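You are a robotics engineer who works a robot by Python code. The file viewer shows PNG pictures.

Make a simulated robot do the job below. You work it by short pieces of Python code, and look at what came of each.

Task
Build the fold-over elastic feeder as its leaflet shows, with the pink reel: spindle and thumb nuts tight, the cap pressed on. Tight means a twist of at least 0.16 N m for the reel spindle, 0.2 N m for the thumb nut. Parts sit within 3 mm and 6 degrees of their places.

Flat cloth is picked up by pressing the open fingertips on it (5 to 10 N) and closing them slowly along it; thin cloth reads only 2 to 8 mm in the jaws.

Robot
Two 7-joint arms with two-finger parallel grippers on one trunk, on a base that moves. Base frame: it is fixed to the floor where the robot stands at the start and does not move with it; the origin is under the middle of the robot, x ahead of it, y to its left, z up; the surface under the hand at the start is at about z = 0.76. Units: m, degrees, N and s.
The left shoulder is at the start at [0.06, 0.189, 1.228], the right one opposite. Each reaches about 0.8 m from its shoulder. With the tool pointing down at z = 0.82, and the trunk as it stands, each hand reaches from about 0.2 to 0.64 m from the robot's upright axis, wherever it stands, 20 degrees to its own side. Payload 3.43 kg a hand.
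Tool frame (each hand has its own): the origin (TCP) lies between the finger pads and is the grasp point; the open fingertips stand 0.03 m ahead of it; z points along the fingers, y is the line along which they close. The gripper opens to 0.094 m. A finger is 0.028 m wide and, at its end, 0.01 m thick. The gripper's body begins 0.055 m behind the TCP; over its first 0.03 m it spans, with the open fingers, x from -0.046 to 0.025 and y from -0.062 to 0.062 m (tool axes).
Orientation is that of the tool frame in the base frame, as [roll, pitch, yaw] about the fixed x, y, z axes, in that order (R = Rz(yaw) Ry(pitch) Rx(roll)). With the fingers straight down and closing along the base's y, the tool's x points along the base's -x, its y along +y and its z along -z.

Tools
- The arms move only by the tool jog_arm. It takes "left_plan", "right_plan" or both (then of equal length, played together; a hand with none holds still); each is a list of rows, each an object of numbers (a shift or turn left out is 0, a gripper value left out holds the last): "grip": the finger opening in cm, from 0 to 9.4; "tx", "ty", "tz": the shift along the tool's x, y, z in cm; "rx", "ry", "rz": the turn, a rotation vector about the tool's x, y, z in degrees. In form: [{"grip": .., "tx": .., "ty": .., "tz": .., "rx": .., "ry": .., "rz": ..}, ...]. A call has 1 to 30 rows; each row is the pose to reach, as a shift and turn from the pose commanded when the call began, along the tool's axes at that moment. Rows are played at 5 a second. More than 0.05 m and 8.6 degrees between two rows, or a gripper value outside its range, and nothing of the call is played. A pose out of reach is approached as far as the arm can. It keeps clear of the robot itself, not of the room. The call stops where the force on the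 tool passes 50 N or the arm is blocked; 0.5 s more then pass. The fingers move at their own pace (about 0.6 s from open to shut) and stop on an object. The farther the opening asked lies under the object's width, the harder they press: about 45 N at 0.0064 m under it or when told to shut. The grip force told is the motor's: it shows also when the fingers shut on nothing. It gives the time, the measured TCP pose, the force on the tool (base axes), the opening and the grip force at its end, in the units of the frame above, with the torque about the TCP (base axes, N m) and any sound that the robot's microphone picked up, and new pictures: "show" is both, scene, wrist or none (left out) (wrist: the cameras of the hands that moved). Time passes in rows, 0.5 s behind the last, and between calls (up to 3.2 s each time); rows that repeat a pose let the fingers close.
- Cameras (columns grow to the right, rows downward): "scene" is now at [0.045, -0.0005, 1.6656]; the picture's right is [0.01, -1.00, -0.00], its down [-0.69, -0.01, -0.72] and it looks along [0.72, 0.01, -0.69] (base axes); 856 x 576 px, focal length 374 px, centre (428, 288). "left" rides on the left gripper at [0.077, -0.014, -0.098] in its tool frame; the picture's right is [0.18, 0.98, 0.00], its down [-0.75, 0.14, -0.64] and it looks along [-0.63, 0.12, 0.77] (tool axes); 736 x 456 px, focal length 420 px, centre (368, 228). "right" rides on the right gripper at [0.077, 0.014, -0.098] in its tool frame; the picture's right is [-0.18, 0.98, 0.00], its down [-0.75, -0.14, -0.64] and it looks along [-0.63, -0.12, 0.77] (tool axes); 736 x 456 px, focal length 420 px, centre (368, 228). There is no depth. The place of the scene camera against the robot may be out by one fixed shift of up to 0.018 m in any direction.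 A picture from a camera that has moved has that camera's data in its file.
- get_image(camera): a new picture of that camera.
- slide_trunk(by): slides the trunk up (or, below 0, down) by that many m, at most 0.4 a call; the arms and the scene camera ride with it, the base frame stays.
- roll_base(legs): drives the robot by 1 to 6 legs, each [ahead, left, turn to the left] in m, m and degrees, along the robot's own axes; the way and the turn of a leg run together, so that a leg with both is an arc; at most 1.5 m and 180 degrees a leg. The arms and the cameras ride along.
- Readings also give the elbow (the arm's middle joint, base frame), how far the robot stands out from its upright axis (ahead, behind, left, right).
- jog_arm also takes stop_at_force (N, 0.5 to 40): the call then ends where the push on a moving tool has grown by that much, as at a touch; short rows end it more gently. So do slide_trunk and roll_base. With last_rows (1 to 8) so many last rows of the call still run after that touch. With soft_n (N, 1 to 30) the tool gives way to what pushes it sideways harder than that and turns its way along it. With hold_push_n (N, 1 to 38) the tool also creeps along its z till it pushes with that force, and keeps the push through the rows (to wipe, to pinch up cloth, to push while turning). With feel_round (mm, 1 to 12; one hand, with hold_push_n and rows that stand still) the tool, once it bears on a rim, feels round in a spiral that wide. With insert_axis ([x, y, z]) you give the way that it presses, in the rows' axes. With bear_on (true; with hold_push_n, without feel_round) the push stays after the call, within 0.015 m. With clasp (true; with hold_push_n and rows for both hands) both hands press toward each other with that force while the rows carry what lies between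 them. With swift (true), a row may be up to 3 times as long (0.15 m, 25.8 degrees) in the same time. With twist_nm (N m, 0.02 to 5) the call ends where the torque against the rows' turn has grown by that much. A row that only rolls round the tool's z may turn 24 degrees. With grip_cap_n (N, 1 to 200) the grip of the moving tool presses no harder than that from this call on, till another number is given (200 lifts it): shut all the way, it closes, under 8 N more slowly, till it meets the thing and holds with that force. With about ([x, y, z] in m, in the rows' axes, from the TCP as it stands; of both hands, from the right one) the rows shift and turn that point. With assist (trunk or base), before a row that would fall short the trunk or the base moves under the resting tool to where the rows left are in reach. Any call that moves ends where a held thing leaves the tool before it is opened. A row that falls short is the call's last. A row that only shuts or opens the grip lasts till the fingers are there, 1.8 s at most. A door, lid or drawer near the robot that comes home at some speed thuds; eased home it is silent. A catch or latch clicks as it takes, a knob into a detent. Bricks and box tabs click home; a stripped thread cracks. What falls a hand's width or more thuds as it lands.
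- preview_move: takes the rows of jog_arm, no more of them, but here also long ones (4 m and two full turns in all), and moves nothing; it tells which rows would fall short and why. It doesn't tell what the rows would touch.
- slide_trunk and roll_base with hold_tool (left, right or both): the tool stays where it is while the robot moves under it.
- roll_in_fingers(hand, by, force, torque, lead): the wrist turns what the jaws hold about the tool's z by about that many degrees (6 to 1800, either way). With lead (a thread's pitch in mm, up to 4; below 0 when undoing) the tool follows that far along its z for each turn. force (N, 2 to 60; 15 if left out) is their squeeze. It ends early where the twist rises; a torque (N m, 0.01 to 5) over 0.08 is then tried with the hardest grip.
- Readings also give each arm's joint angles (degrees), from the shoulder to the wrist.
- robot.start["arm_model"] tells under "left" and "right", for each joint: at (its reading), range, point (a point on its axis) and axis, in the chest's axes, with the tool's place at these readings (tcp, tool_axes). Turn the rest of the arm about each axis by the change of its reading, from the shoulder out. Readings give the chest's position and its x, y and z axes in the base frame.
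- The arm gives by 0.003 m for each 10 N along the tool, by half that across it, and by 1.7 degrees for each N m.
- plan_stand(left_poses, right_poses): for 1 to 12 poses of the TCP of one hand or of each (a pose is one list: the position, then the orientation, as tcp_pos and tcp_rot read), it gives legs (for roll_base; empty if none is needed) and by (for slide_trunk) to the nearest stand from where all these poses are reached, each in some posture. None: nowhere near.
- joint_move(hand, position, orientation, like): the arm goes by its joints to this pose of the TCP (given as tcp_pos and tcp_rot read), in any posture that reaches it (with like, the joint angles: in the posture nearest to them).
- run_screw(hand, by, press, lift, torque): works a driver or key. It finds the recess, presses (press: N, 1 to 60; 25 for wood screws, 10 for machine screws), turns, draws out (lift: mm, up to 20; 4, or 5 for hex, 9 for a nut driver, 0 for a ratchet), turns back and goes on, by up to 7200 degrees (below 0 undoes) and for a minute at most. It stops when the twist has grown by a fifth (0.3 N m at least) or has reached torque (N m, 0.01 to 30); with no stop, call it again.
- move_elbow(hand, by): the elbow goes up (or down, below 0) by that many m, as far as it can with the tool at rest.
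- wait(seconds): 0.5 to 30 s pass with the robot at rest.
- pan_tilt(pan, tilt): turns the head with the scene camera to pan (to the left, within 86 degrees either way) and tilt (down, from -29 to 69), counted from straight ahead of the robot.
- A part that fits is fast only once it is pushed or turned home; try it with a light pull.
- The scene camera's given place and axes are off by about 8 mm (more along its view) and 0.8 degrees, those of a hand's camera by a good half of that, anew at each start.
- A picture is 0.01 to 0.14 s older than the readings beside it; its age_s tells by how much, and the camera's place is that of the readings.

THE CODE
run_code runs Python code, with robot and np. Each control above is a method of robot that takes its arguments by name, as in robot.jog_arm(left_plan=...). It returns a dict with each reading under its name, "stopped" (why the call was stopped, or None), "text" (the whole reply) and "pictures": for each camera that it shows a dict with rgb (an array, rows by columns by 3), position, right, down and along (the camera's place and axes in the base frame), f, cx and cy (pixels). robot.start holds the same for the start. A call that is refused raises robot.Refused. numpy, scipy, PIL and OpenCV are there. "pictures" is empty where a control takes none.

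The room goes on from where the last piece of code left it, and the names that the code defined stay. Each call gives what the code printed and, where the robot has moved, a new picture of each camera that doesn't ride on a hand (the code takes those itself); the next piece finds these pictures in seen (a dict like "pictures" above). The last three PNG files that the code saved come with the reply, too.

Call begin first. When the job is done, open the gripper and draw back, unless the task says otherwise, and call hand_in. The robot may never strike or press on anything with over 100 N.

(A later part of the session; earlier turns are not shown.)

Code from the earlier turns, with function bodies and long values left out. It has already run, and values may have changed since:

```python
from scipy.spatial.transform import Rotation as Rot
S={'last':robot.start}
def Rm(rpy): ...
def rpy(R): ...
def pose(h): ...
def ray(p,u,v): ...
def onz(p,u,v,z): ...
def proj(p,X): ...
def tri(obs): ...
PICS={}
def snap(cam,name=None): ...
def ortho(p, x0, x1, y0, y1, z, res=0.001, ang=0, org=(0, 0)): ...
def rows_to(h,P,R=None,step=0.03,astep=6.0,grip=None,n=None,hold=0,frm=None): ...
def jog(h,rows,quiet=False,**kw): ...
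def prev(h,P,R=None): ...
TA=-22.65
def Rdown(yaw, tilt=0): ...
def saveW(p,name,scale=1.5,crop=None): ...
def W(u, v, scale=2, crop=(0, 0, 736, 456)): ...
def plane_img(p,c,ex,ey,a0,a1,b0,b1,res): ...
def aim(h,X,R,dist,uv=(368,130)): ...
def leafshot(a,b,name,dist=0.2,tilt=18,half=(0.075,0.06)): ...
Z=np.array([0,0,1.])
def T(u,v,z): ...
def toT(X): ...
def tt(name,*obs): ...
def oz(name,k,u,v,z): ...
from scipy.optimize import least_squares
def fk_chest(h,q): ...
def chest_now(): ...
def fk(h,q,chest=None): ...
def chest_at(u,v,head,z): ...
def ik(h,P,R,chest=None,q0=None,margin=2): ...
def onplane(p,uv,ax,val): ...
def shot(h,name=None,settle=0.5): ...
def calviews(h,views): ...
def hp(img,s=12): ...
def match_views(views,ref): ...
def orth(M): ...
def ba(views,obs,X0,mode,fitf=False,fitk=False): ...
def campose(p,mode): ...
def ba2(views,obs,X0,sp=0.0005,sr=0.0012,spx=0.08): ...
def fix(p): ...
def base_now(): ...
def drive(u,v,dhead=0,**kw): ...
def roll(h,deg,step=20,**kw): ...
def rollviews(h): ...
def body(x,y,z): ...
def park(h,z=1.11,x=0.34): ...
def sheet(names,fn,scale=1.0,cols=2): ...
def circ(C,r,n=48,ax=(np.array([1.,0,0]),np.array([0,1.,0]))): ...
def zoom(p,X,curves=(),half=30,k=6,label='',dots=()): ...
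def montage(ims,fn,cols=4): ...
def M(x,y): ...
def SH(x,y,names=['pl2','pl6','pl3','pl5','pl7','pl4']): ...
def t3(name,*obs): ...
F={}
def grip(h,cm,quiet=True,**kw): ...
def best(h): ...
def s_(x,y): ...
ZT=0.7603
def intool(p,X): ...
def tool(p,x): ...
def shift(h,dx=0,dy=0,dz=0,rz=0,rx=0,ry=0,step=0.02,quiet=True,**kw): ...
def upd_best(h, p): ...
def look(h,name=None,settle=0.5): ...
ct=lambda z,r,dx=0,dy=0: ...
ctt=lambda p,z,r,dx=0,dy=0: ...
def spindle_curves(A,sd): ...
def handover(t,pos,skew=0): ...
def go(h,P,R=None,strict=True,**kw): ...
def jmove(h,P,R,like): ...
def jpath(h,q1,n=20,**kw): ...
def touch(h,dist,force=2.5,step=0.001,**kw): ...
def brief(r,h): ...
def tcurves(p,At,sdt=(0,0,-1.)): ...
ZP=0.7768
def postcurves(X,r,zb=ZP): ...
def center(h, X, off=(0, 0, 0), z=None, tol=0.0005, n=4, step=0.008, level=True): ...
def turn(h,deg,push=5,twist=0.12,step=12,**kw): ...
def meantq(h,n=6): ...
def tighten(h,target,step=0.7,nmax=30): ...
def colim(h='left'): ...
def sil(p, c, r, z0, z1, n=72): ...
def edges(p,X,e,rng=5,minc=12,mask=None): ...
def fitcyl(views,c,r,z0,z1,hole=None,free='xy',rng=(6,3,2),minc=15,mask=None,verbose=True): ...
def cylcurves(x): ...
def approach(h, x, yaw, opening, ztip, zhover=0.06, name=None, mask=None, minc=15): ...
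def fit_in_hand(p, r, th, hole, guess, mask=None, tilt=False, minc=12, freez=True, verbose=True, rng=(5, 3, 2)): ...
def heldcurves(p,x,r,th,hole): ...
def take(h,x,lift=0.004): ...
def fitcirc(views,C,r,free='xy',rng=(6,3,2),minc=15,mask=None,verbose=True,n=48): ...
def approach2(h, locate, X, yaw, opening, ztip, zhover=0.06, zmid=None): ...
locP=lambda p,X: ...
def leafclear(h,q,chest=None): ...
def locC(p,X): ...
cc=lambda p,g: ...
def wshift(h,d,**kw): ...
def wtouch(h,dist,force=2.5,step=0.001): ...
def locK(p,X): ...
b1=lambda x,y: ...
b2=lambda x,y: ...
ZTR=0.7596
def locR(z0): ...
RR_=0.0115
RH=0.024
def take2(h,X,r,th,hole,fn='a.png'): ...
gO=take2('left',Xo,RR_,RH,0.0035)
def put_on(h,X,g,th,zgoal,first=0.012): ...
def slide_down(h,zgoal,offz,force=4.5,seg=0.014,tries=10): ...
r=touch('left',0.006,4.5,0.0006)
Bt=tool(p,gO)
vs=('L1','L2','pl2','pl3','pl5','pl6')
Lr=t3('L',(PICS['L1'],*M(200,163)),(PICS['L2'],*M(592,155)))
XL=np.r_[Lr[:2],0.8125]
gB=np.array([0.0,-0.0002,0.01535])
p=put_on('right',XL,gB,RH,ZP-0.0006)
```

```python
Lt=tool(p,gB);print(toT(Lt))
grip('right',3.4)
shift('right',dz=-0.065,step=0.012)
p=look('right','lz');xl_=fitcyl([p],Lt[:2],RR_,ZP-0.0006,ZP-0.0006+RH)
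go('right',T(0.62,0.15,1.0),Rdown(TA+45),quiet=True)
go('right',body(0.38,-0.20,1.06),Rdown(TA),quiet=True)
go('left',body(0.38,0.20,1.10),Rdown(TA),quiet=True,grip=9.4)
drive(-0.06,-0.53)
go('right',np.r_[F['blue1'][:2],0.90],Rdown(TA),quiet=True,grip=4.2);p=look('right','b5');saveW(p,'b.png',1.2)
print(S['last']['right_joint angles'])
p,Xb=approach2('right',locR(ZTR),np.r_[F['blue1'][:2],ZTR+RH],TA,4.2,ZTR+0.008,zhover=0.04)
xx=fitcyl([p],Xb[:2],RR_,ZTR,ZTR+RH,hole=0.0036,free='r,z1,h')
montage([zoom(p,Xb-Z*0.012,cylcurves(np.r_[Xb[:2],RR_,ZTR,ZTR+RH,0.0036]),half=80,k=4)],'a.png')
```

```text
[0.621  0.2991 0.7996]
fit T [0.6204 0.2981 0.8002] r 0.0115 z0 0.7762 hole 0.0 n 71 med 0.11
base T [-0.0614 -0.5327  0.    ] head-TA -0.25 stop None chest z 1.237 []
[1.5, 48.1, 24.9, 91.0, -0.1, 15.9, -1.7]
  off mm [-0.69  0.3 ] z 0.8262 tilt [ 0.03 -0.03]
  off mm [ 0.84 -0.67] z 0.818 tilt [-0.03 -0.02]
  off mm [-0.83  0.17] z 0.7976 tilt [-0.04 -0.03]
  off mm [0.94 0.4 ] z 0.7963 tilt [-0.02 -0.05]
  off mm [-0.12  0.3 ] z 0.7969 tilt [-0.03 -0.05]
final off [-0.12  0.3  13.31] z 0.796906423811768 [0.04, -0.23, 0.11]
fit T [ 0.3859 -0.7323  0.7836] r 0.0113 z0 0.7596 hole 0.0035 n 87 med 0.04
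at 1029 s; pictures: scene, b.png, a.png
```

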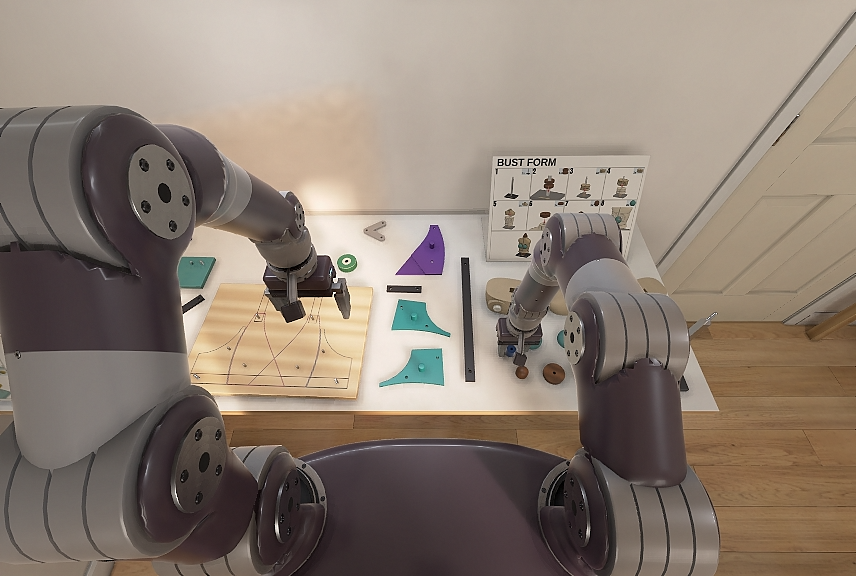

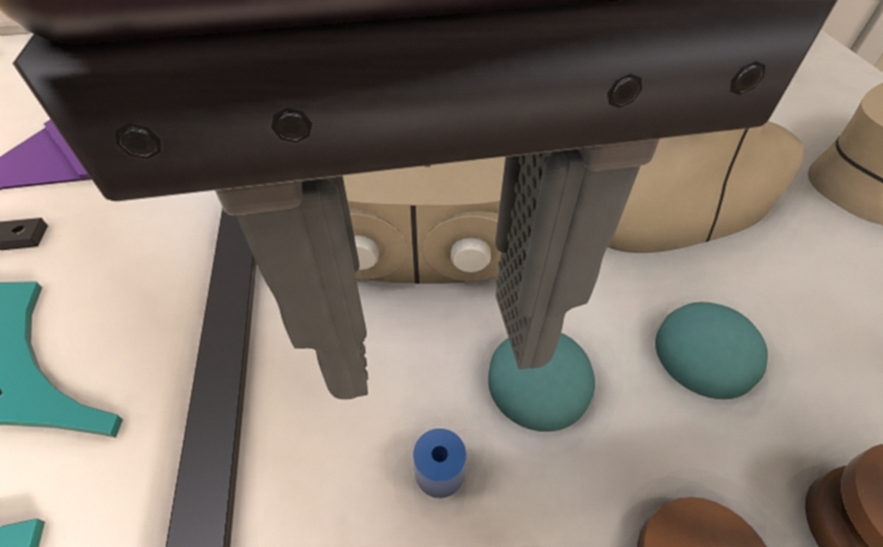

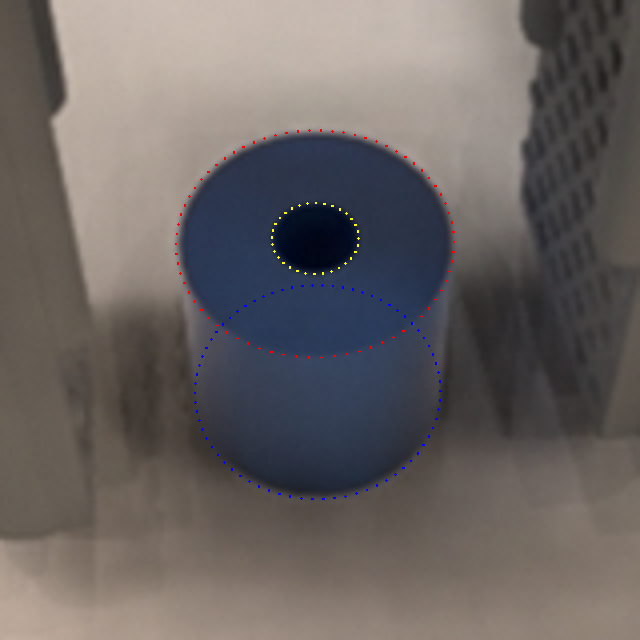

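```python
gB2=take2('right',Xb,RR_,RH,0.0035)
assert S['last']['right_gripper_width']>0.019
shift('right',dz=-0.10,step=0.012)
go('right',body(0.38,-0.20,1.04),Rdown(TA),step=0.02,quiet=True)
drive(0.15,-0.45)
drive(0.20,0.10)
go('left',body(0.38,0.29,1.10),Rdown(TA),quiet=True)
go('right',T(0.62,0.15,0.98),Rdown(TA),step=0.02,quiet=True)
go('right',np.r_[F['R'][:2],0.893],Rdown(TA),step=0.015,quiet=True);look('right','R1')
go('right',np.r_[F['R'][:2],0.893],Rdown(TA+90),step=0.015,quiet=True);p=look('right','R2')
g=fit_in_hand(p,RR_,RH,0.0035,gB2,freez=False)
vs=('R1','R2')
montage([zoom(PICS[v],F['R']-Z*0.005,postcurves(F['R'],0.003),half=20,k=10,label=v,dots=[F['R']]) for v in vs],'b.png',3)
```

```text
r t 1030.8 T [0.3846, -0.7325, 0.7978] rot [-179.9, -0.2, 157.1] F [0.6, -0.5, 0.2] Tq [-0.01, -0.02, -0.02] w 0.0208 gf 44.7 j7 -1.4  
in hand mm [-0.62 -0.17 13.59] tilt 0.0 n 63 med 0.47
r t 1033.8 T [0.384, -0.7322, 0.8194] rot [-179.9, -0.2, 157.1] F [-0.2, 0.4, -0.1] Tq [-0.02, 0.02, 0.01] w 0.0208 gf 45.0 j7 -1.4  
in hand mm [-0.68 -0.12 13.59] tilt 0.0 n 69 med 0.44
base T [ 0.1527 -0.4462  0.    ] head-TA -0.05000000000000071 stop None chest z 1.2369 []
base T [0.2005 0.0929 0.    ] head-TA -0.15000000000000213 stop None chest z 1.2386 []
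in hand mm [-0.66 -0.11 13.59] tilt 0.0 n 69 med 0.2
at 1055 s; pictures: scene, a.png, b.png
```

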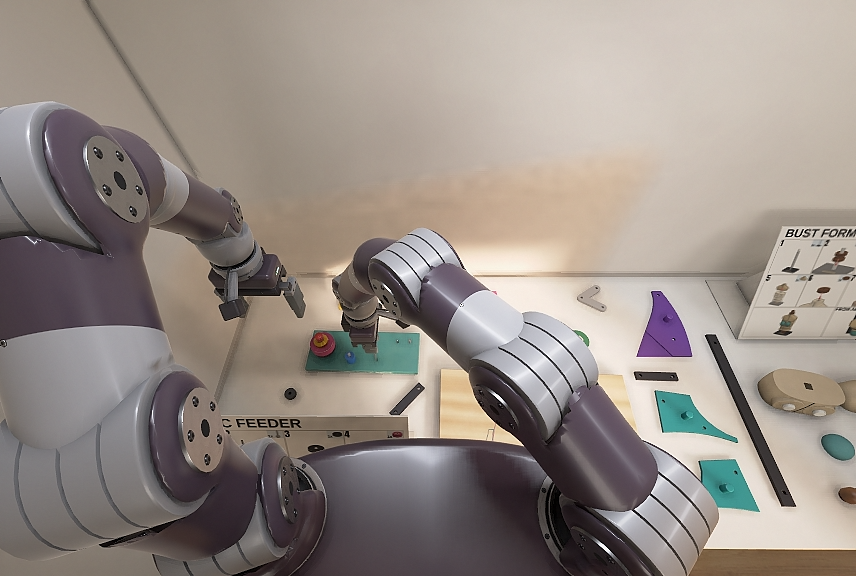

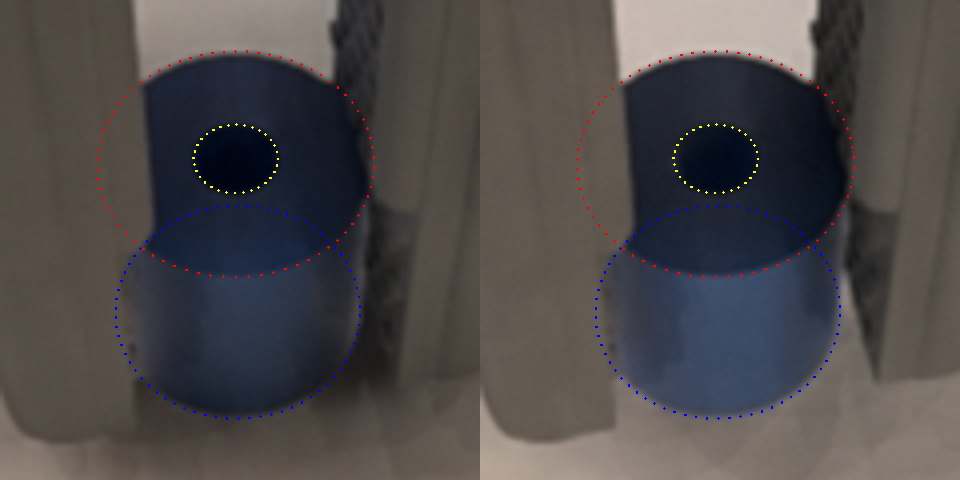

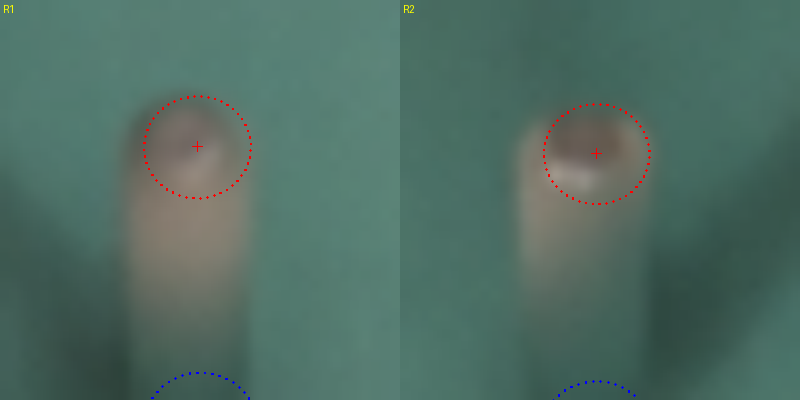

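```python
Rr=t3('R',(PICS['R1'],*M(187,134)),(PICS['R2'],*M(586,140)))
XR=np.r_[((Rr+F['R'])/2)[:2],0.8125]
p=put_on('right',XR,np.array([-0.0006,-0.0001,0.0136]),RH,ZP-0.0008)
saveW(p,'a.png',1.5)
```

```text
R T [0.6194 0.2348 0.8134] [[-0.5, -0.5], [-0.5, 0.5]]
centre err mm [0.31 0.54] z 0.8545 tilt 0.15 iters 3
r t 1064.1 T [0.6194, 0.2336, 0.8437] rot [179.9, -0.2, -112.3] F [0.4, -1.1, 0.5] Tq [-0.09, -0.01, 0.0] w 0.0208 gf 44.5 j7 -47.8  
bottom 0.8053 tip 0.8125 [0.15, -1.84, -0.08] [-0.0004 -0.0006  0.0168]
  bottom 0.8053 F [ 0.15 -2.62  0.2 ]
  bottom 0.7878 F [-0.11  0.13  0.01]
r t 1073.2 T [0.6189, 0.2345, 0.8147] rot [179.8, -0.1, -112.3] F [0.7, 0.0, -0.7] Tq [0.02, -0.01, 0.03] w 0.0208 gf 45.0 j7 -48.1 | STOP: stopped in row 19 (right hand): the force on the tool changed by as much as was asked; the commanded pose now  
  bottom 0.7762 F [-0.1   0.04  0.25]
end bottom 0.7762 goal 0.776 [-0.1, 0.04, 0.25]
at 1074 s; pictures: scene, a.png
```

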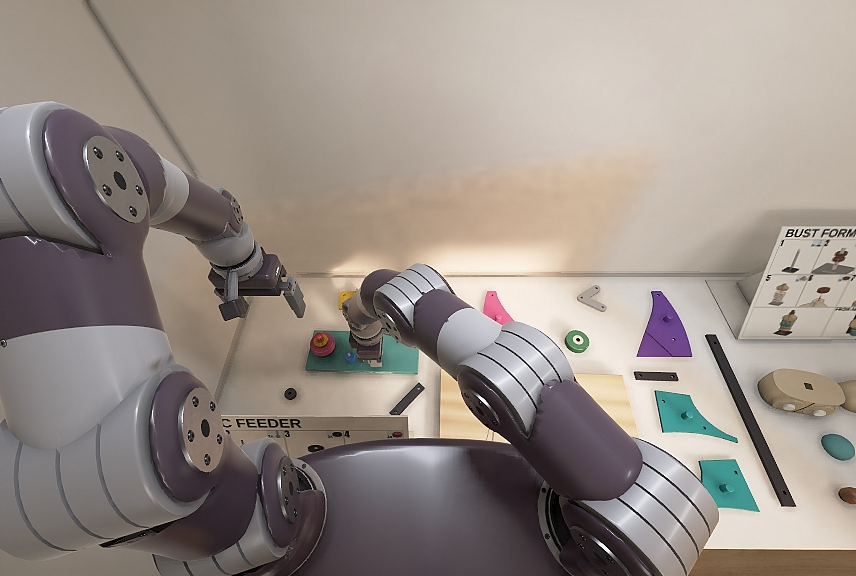

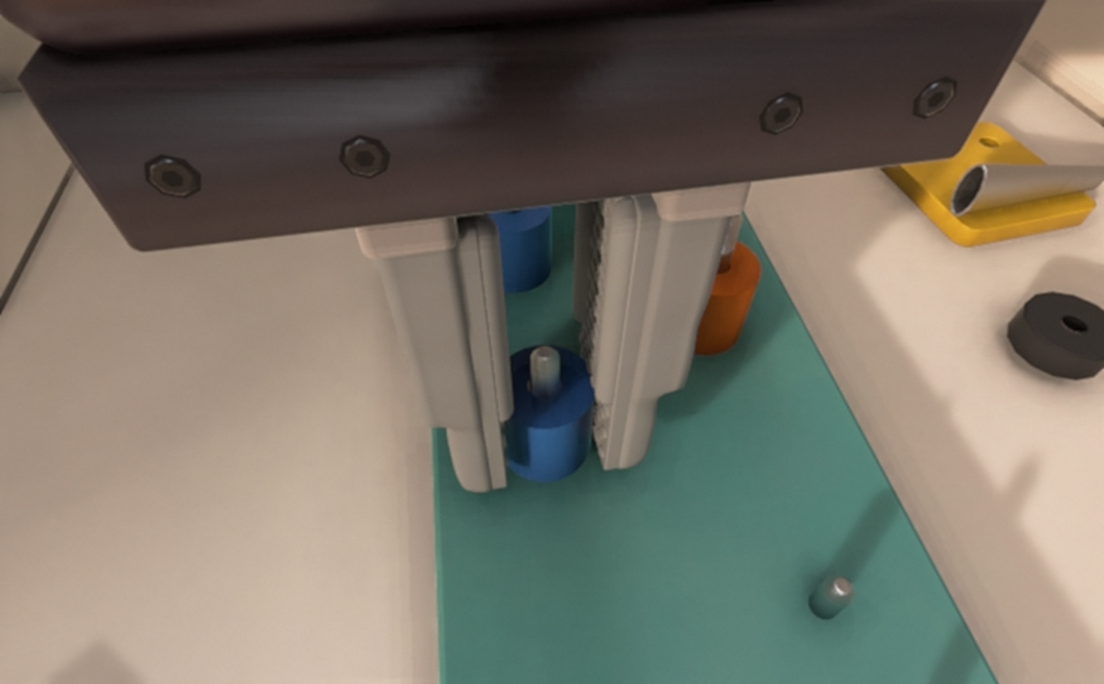

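```python
Rt_=tool(p,[-0.0006,-0.0001,0.0136]);print(toT(Rt_))
grip('right',3.2)
shift('right',dz=-0.065,step=0.012)
p=look('right','rz');saveW(p,'b.png',1.2)
go('right',T(0.62,0.12,1.0),Rdown(TA+45),quiet=True)
go('right',body(0.36,-0.21,1.08),Rdown(TA),quiet=True)
go('left',body(0.38,0.20,1.10),Rdown(TA),quiet=True,grip=9.4)
drive(0.245,-0.53)
go('left',T(0.78,-0.35,0.93),Rdown(TA),quiet=True)
go('left',T(0.795,-0.35,0.86),Rdown(TA),quiet=True);look('left','v1')
go('left',T(0.79,-0.356,0.85),Rdown(TA+58.4),quiet=True);p=look('left','v2')
print(S['last']['left_joint angles'])
H=[fitcirc([PICS['v1'],PICS['v2']],np.r_[F[k][:2],0.7683],0.0037,'xyzr') for k in ('bA','b1','b2')]
print([np.linalg.norm((H[i]-H[j])[:2]) for i,j in ((0,1),(0,2),(1,2))])
montage([zoom(PICS[v],(H[0][:3]+H[1][:3]+H[2][:3])/3,[circ(h[:3],h[3]) for h in H]+[circ(h[:3],0.011) for h in H],half=120,k=3,label=v) for v in ('v1','v2')],'a.png')
```

```text
[0.6197 0.2352 0.8002]
base T [ 0.2483 -0.5343  0.    ] head-TA -0.15000000000000213 stop None chest z 1.238 []
[-1.4, 66.5, 24.9, 55.2, -0.3, 33.5, 60.4]
circ T [ 0.8129 -0.3234  0.7701] r 0.0034 n 96 med 0.38
circ T [ 0.7815 -0.3732  0.7703] r 0.0035 n 96 med 0.33
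circ T [ 0.8445 -0.3727  0.7707] r 0.0034 n 96 med 0.34
[np.float64(0.05884227255745136), np.float64(0.05855024205849875), np.float64(0.06293217773009714)]
at 1093 s; pictures: scene, b.png, a.png
```

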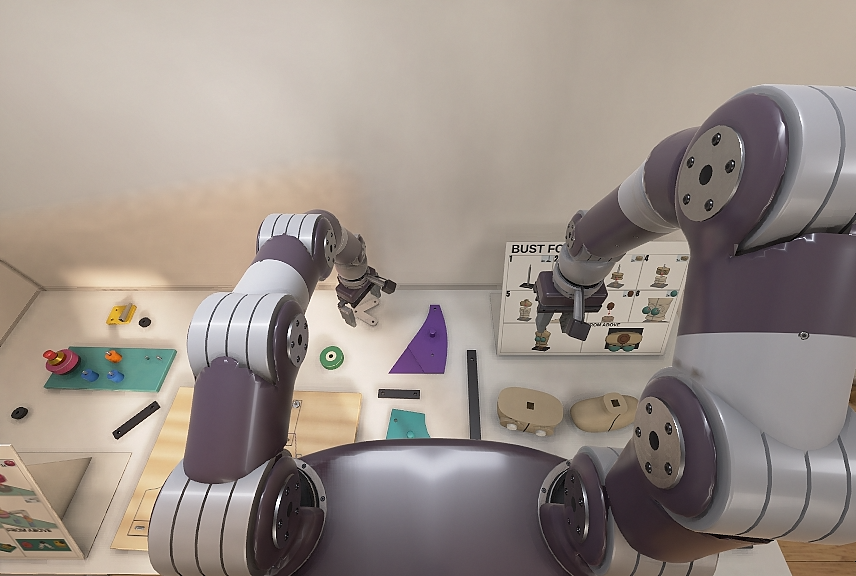

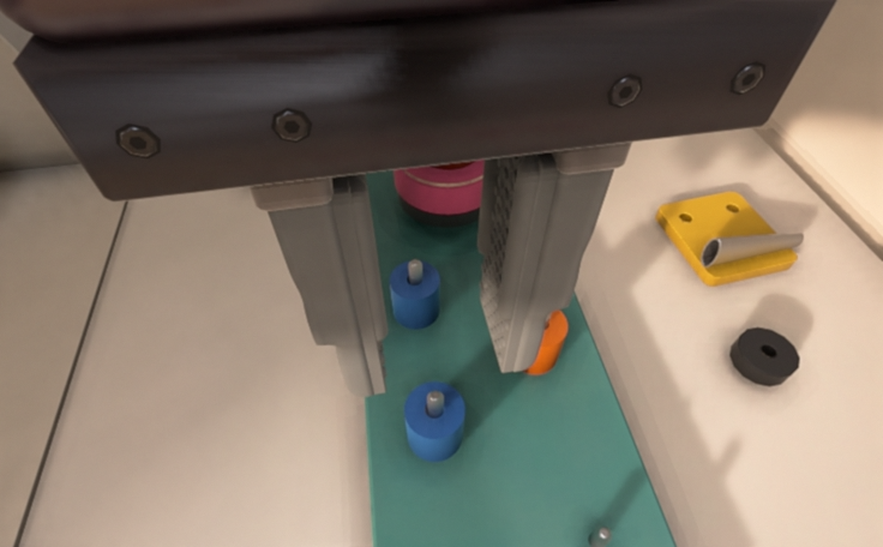

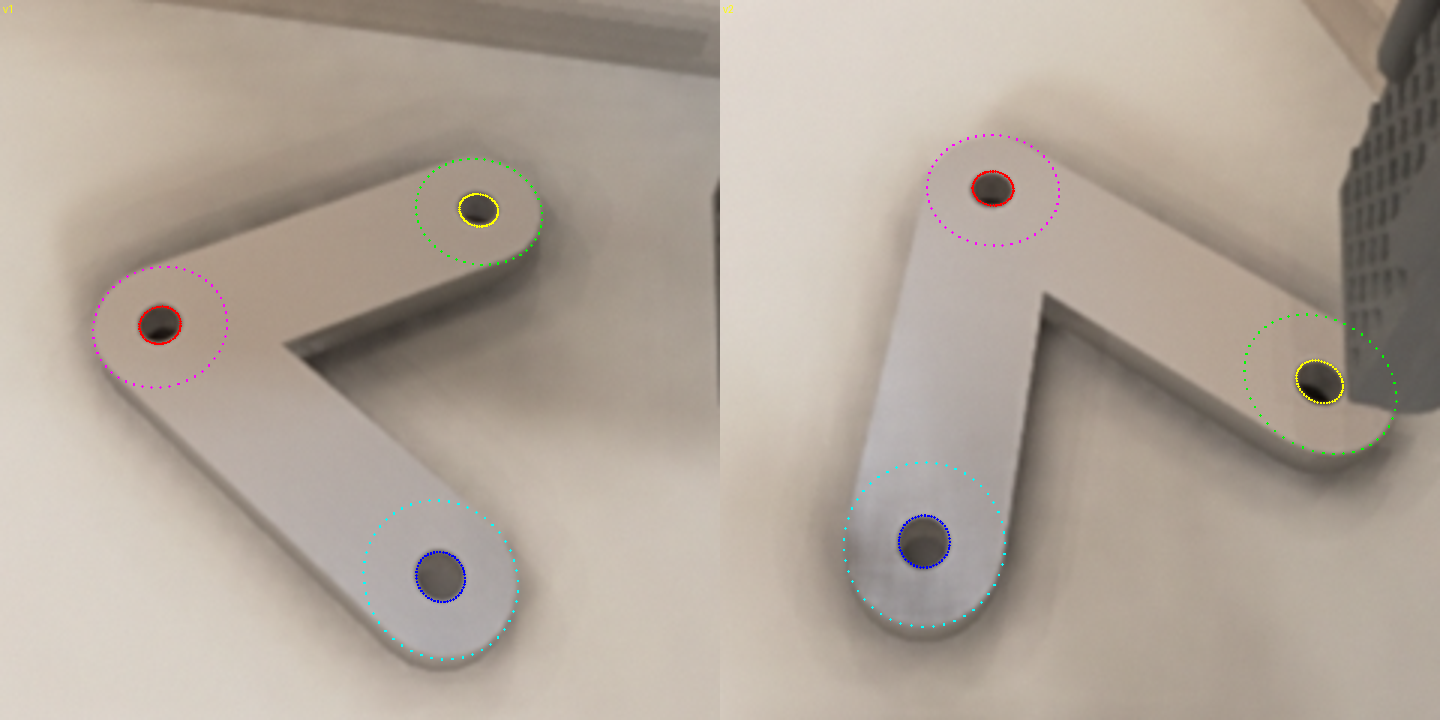

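```python
def fitholes(p,model,r,x0,free=(0,1,2,3),rng=(6,3,2),minc=12,verbose=True,use=None):
    # planar part with holes: x = [x,y,z,yaw,tiltx,tilty] in the base frame
    x=np.array(list(x0)+[0]*(6-len(x0)),float);a=np.linspace(0,2*np.pi,24,endpoint=False);e=np.stack([np.cos(a),np.sin(a),0*a],1)
    model=np.c_[np.array(model),np.zeros(len(model))];free=list(free)
    L=np.concatenate([m+r*e for m in model]);E=np.concatenate([e]*len(model))
    def pts(x):
        R=Rot.from_euler('xyz',[x[4],x[5],x[3]]).as_matrix();return x[:3]+L@R.T,E@R.T
    for rg in rng:
        x0=x.copy();X,e2=pts(x0);q,nn,ok=edges(p,X,e2,rg,minc)
        if use is not None: ok&=np.repeat(use,24).astype(bool)
        def f(y):
            xx=x0.copy();xx[free]=y;return ((proj(p,pts(xx)[0])-q)*nn).sum(1)[ok]
        s=least_squares(f,x0[free],loss='cauchy',f_scale=0.5,x_scale=np.array([.001,.001,.001,.02,.02,.02])[free]);x[free]=s.x
    R=Rot.from_euler('xyz',[x[4],x[5],x[3]]).as_matrix()
    if verbose: print('holes T',np.round(toT(x[:3]),4),'yaw-TA',round(np.degrees(x[3])-TA,2),'tilt',np.round(np.degrees(x[4:]),2),'n',ok.reshape(-1,24).sum(1),'med',round(float(np.median(abs(s.fun))),2))
    return x,x[:3]+model@R.T
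BM=[(0,0),(-0.05,0.032),(-0.05,-0.032)]
xv=np.r_[H[0][:2],0.769,np.radians(TA+90.5)]
for v in ('v1','v2'): xv2,Hs=fitholes(PICS[v],BM,0.0035,xv)
def grippt(Hs):
    d=Hs[1]-Hs[0];d/=np.linalg.norm(d);return Hs[0]+0.041*d,np.degrees(np.arctan2(-d[1],-d[0]))
G,yw=grippt(Hs);print(toT(G),yw-TA)
go('left',np.r_[G[:2],0.815],Rdown(yw),grip=3.2,step=0.012,quiet=True)
for zt in (0.802,ZT+0.031,None):
    p=look('left');xv2,Hs=fitholes(p,BM,0.0035,np.r_[xv2[:2],0.7683,xv2[3]],free=(0,1,3),use=[1,1,0]);G,yw=grippt(Hs)
    d=intool(p,G);dy=Rot.from_matrix(p['R'].T@Rdown(yw)).as_rotvec(degrees=True);print(np.round(d*1000,2),np.round(dy,2),p['P'][2])
    if zt is None: break
    r=shift('left',d[0],d[1],p['P'][2]-zt,rx=dy[0],ry=dy[1],rz=dy[2],step=0.004,stop_at_force=4)
saveW(p,'a.png',1.5);print(S['last']['left_mean force'])
```

```text
holes T [ 0.8139 -0.3229  0.7685] yaw-TA 90.5 tilt [0. 0.] n [24 24 24] med 0.12
holes T [ 0.8132 -0.3222  0.7678] yaw-TA 90.56 tilt [0. 0.] n [24 24 24] med 0.12
[ 0.7914 -0.3569  0.7678] 57.94524859021183
holes T [ 0.8131 -0.3225  0.7683] yaw-TA 90.59 tilt [0. 0.] n [24 24  0] med 0.12
[-0.08  1.25 48.21] [-0.02 -0.08 -0.22] 0.8165148810149723
holes T [ 0.813  -0.322   0.7683] yaw-TA 90.54 tilt [0. 0.] n [24 24  0] med 0.13
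[ 0.13  0.21 33.95] [-0.03 -0.13 -0.21] 0.8022525005752215
holes T [ 0.8135 -0.3218  0.7683] yaw-TA 90.56 tilt [0. 0.] n [24 24  0] med 0.54
[-0.84  0.15 24.21] [-0.33  0.29  0.28] 0.7925060997269273
[0.22, -0.39, 0.6]
at 1098 s; pictures: scene, a.png
```

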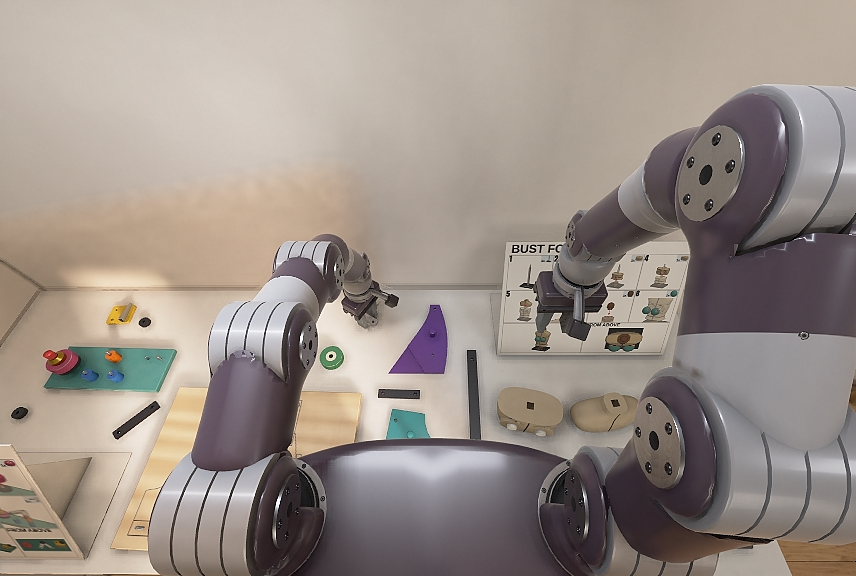

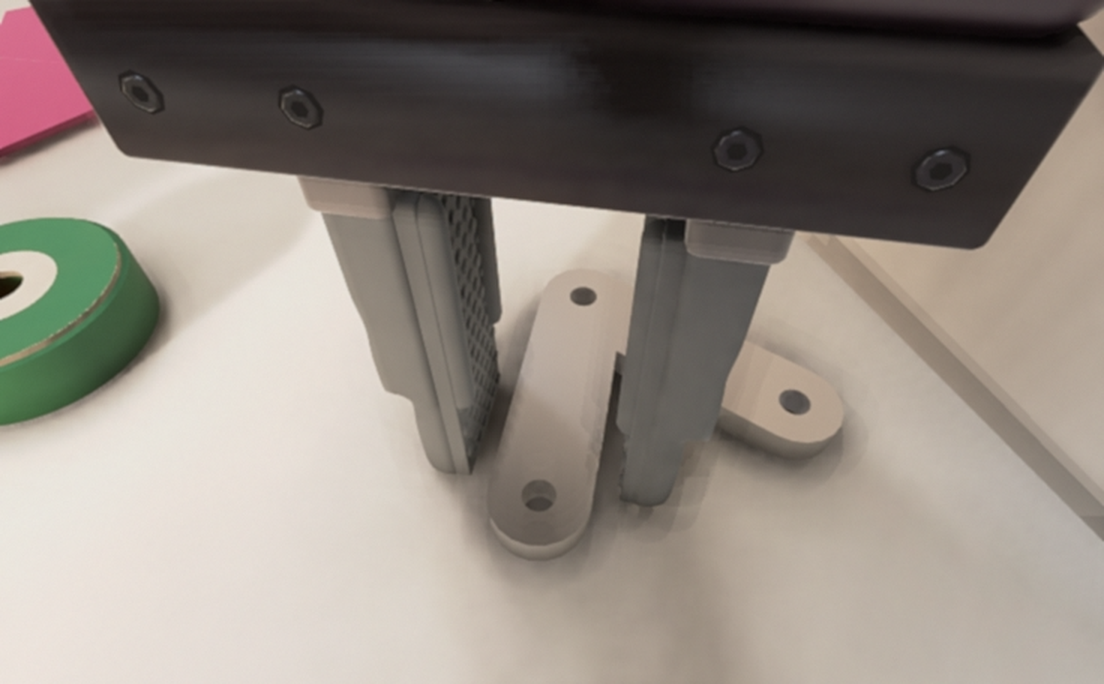

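```python
import inspect
p=look('left','b0')
saveW(p,'b0.png',1.5)
print(pose('left'))
print(Hs, xv2)
```

```text
(array([ 0.5926, -0.6345,  0.7925]), array([[-0.8134, -0.5817,  0.0075],
       [-0.5817,  0.8134, -0.0018],
       [-0.0051, -0.0058, -1.    ]]))
[[ 0.6268 -0.6102  0.7683]
 [ 0.5784 -0.6445  0.7683]
 [ 0.6377 -0.6686  0.7683]] [ 0.6268 -0.6102  0.7683  1.1853  0.      0.    ]
at 1098 s; pictures: scene, b0.png
```

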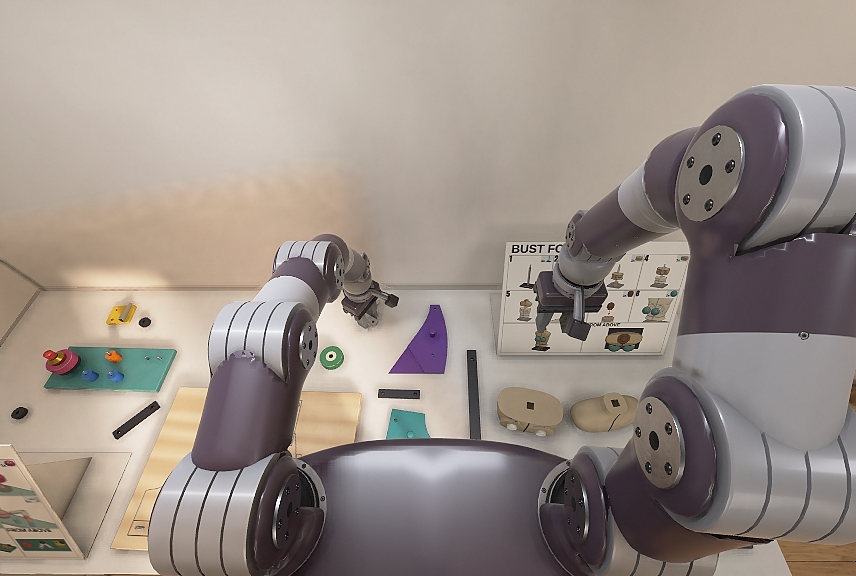

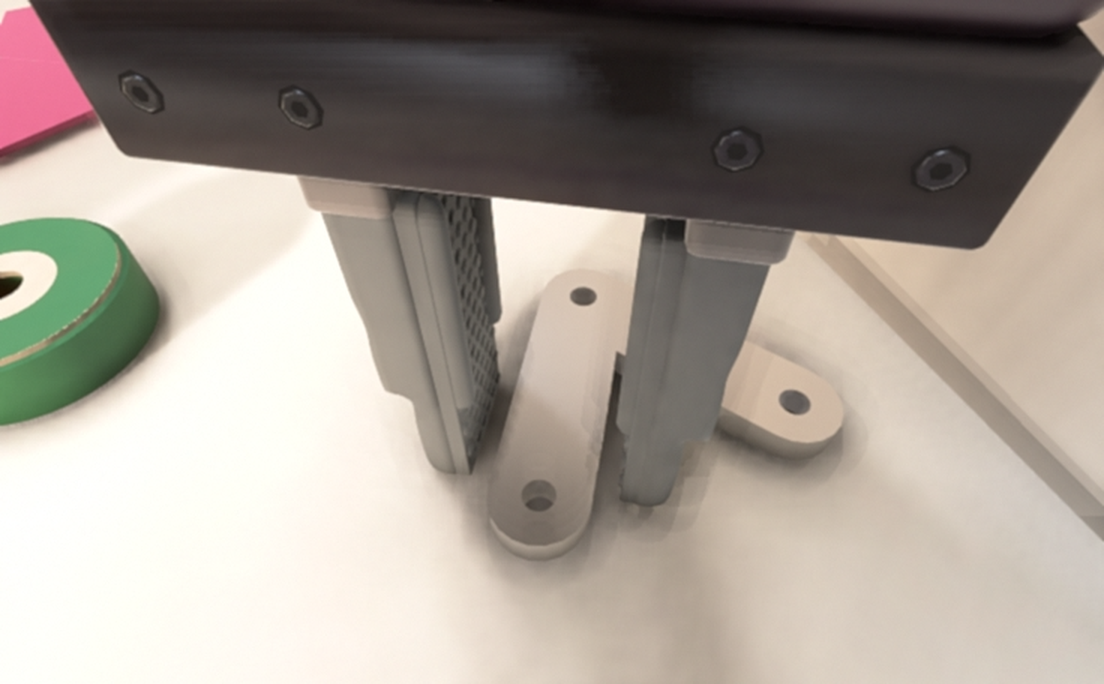

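```python
h='left'
r=shift(h,dz=0.0012,step=0.0006,stop_at_force=3)
p=look(h);print(p['P'],S['last']['left_mean force'])
xv2,Hs=fitholes(p,BM,0.0035,xv2[:4],free=(0,1,3))
print(np.round([intool(p,x) for x in Hs],4))
```

```text
[ 0.5929 -0.6345  0.7904] [-0.48, 0.27, 0.28]
holes T [ 0.8136 -0.3223  0.7683] yaw-TA 90.51 tilt [0. 0.] n [24 24 24] med 0.11
[[-0.0412 -0.0002  0.0223]
 [ 0.0181  0.0001  0.0221]
 [-0.0161 -0.054   0.0225]]
at 1099 s; pictures: scene
```

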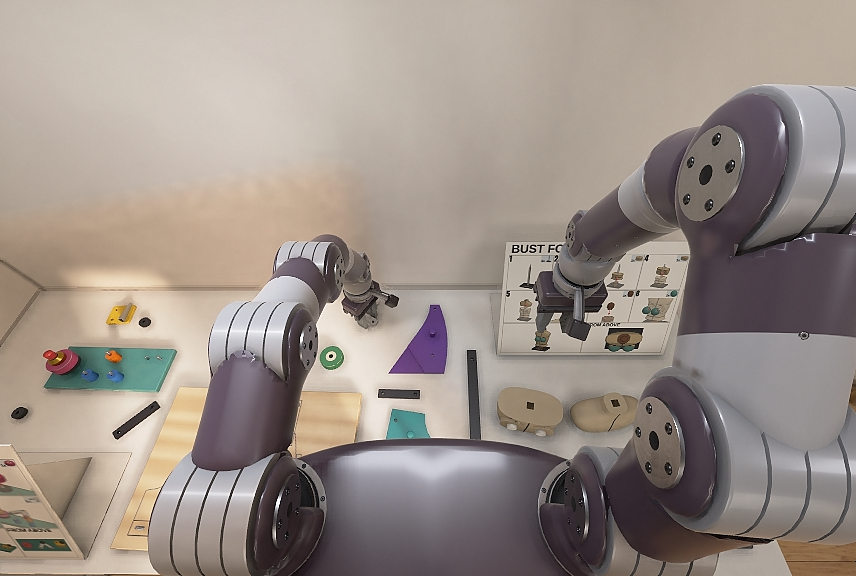

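```python
shift(h,dz=-0.0006,step=0.0006)
grip(h,2.6);grip(h,2.35);grip(h,0,quiet=False,grip_cap_n=200)
p=look(h);print(p['P'],S['last']['left_mean force'])
xv3,Hs=fitholes(p,BM,0.0035,xv2[:4],free=(0,1,3))
g0=np.array([intool(p,x) for x in Hs]);print(np.round(g0,4))
shift(h,dz=-0.004,step=0.001)
shift(h,dz=-0.012,step=0.003,quiet=False)
p=look(h,'b1',1.0)
def fit_held(p,g,model,r,free=(0,1,3),**kw):
    Hw=np.array([tool(p,x) for x in g]);m=np.c_[np.array(model),np.zeros(len(model))]
    dm=m[1]-m[0];dw=Hw[1]-Hw[0];yaw=np.arctan2(dw[1],dw[0])-np.arctan2(dm[1],dm[0])
    x0=np.r_[Hw[0]-Rot.from_euler('z',yaw).apply(m[0]),yaw]
    x,H=fitholes(p,model,r,x0,free=free,**kw)
    return np.array([intool(p,y) for y in H]),x,H
g1,x1,H1=fit_held(p,g0,BM,0.0035);print(np.round(g1,4))
g2,x2,H2=fit_held(p,g0,BM,0.0035,free=(0,1,2,3));print(np.round(g2,4))
saveW(p,'b1.png',1.5)
```

```text
l t 1102.1 T [0.7912, -0.3574, 0.7912] rot [-180.0, 0.1, -144.6] F [0.2, 0.0, -1.1] Tq [0.0, 0.0, -0.02] w 0.0213 gf 44.8 j7 59.8  
[ 0.5923 -0.6341  0.7909] [0.18, -0.03, 0.02]
holes T [ 0.8132 -0.322   0.7683] yaw-TA 90.43 tilt [0. 0.] n [24 24 24] med 0.35
[[-0.0416 -0.0004  0.0227]
 [ 0.0178 -0.      0.0226]
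 [-0.0164 -0.0542  0.0227]]
l t 1104.6 T [0.7916, -0.3581, 0.8064] rot [-180.0, 0.1, -144.6] F [0.5, 0.9, -1.3] Tq [0.03, 0.02, 0.01] w 0.0213 gf 45.0 j7 59.9  
holes T [ 0.814  -0.3232  0.7831] yaw-TA -269.42 tilt [0. 0.] n [22 18 24] med 0.3
[[-0.0416 -0.0004  0.0227]
 [ 0.0177 -0.0002  0.0226]
 [-0.0165 -0.0542  0.0227]]
holes T [ 0.8136 -0.3236  0.7838] yaw-TA -269.43 tilt [0. 0.] n [22 18 24] med 0.1
[[-0.0411 -0.0003  0.022 ]
 [ 0.0183 -0.      0.0219]
 [-0.0159 -0.0541  0.0219]]
at 1106 s; pictures: scene, b1.png
```

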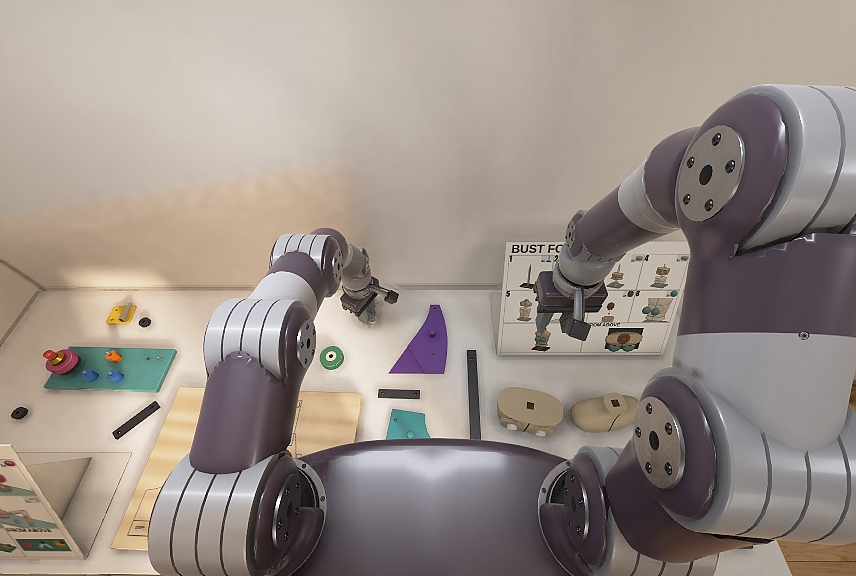

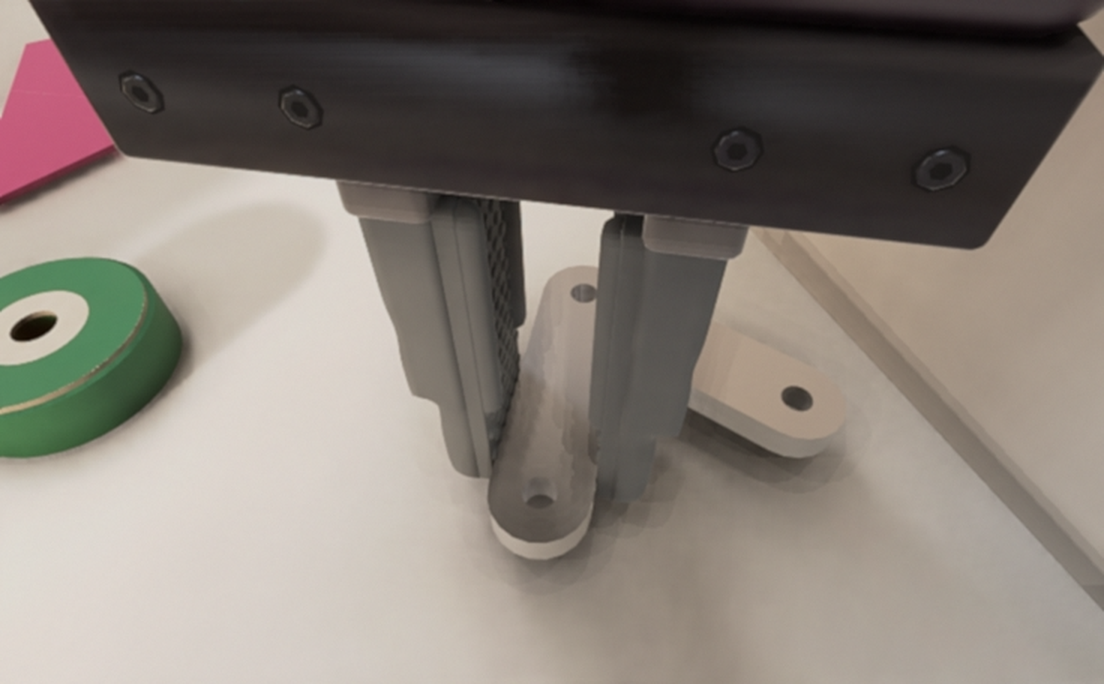

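```python
gB=g2.copy()
shift(h,dz=-0.03,step=0.005);shift(h,dz=-0.08,step=0.012)
print(base_now(), body(0.40,0.2,1.05), toT(body(0.40,0.2,1.05)), pose(h)[0])
print(S['last']['left_joint angles'])
```

```text
(array([ 0.0234, -0.5886,  0.    ]), -22.8) [ 0.4696 -0.5592  1.05  ] [ 0.6488 -0.3352  1.05  ] [ 0.5924 -0.6336  0.9171]
[-1.5, 55.0, 25.7, 62.6, 0.0, 36.4, 59.8]
at 1109 s; pictures: scene
```

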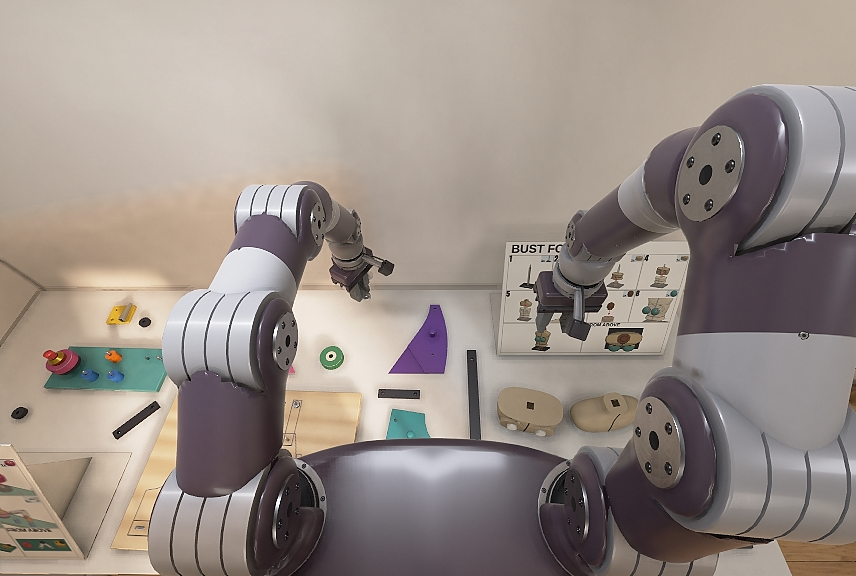

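```python
go(h,body(0.41,0.2,1.05),Rdown(TA-34.7),step=0.012,astep=4)
p=look(h,'b2',1.0)
g3,x3,H3=fit_held(p,gB,BM,0.0035,free=(0,1,2,3));print(np.round(g3,4))
print(S['last']['left_joint angles'],S['last']['left_elbow'] if 'left_elbow' in S['last'] else None)
print(toT(pose('right')[0]))
```

```text
l t 1114.1 T [0.6576, -0.3355, 1.0493] rot [-180.0, 0.3, 123.0] F [-0.7, 1.3, -1.0] Tq [-0.03, 0.01, 0.01] w 0.0213 gf 44.4 j7 -36.0  
holes T [ 0.6919 -0.3589  1.0279] yaw-TA -1.83 tilt [0. 0.] n [22 23 24] med 0.16
[[-0.0409 -0.0002  0.0219]
 [ 0.0185  0.      0.0216]
 [-0.0158 -0.054   0.0217]]
[1.4, 13.9, 35.0, 100.3, 0.3, 30.4, -35.9] [0.3222, -0.5005, 1.4692]
[ 0.608  -0.7455  1.0828]
at 1115 s; pictures: scene
```

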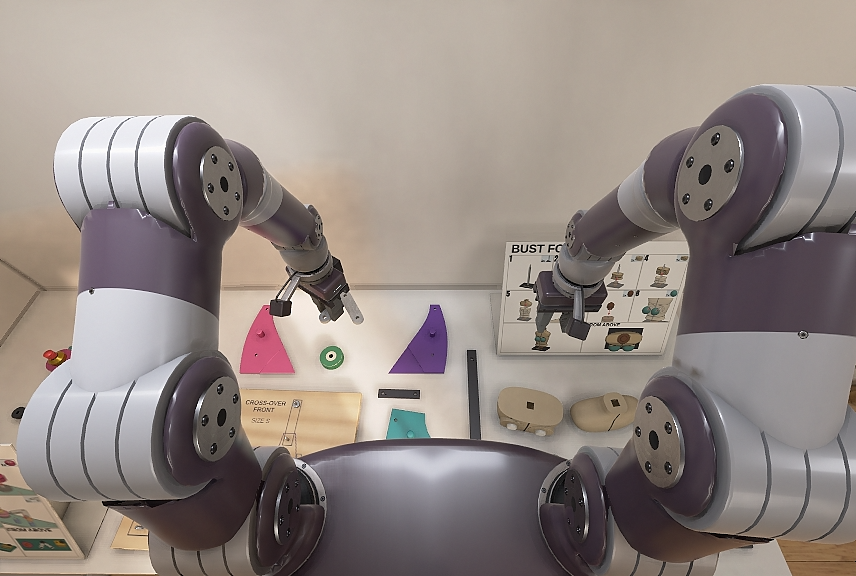

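```python
r=drive(0.195,0.10)
print(toT(pose('left')[0]),toT(pose('right')[0]))
p=look(h,'b3',1.0)
g3,x3,H3=fit_held(p,gB,BM,0.0035,free=(0,1,2,3));print(np.round(g3,4))
saveW(p,'b3.png',1.5)
print({k:np.round(toT(v),4) for k,v in F.items() if np.ndim(v)==1 and len(v)==3})
```

```text
base T [0.1952 0.0961 0.    ] head-TA -0.3500000000000014 stop None chest z 1.2376 []
[0.6037 0.2906 1.0501] [ 0.5529 -0.1198  1.082 ]
holes T [0.6373 0.2681 1.0264] yaw-TA -2.31 tilt [0. 0.] n [21 17 24] med 0.1
[[-0.041  -0.0002  0.0219]
 [ 0.0183  0.      0.0218]
 [-0.016  -0.054   0.0218]]
{'stud': array([0.6492, 0.3674, 0.7868]), 'L': array([0.6211, 0.2987, 0.8124]), 'R': array([0.6196, 0.2345, 0.8119]), 'B': array([0.67  , 0.2653, 0.8185]), 'pin': array([0.6699, 0.1855, 0.7884]), 's2': array([0.6697, 0.1531, 0.7925]), 'cBL': array([0.7048, 0.408 , 0.775 ]), 'cFL': array([0.5969, 0.4089, 0.7776]), 'cFR': array([0.5886, 0.1324, 0.776 ]), 'cBR': array([0.6966, 0.1305, 0.7766]), 'cone': array([0.5105, 0.264 , 0.776 ]), 'nut1': array([0.78  , 0.2475, 0.7747]), 'disc': array([0.7443, 0.0147, 0.7712]), 'fh1': array([0.7877, 0.3425, 0.7707]), 'fh2': array([0.8193, 0.345 , 0.7709]), 'spT': array([ 0.722 , -0.3687,  0.8297]), 'orange': array([ 0.7647, -0.2359,  0.7845]), 'cap': array([ 0.8586, -0.2401,  0.775 ]), 'bA': array([ 0.8126, -0.3219,  0.7685]), 'b1': array([ 0.7817, -0.3724,  0.7673]), 'b2': array([ 0.8458, -0.3722,  0.7681]), 'green': array([ 0.6755, -0.2772,  0.7795]), 'pink': array([ 0.753 , -0.6329,  0.7807]), 'blue1': array([ 0.3882, -0.7335,  0.7822])}
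at 1120 s; pictures: scene, b3.png
```

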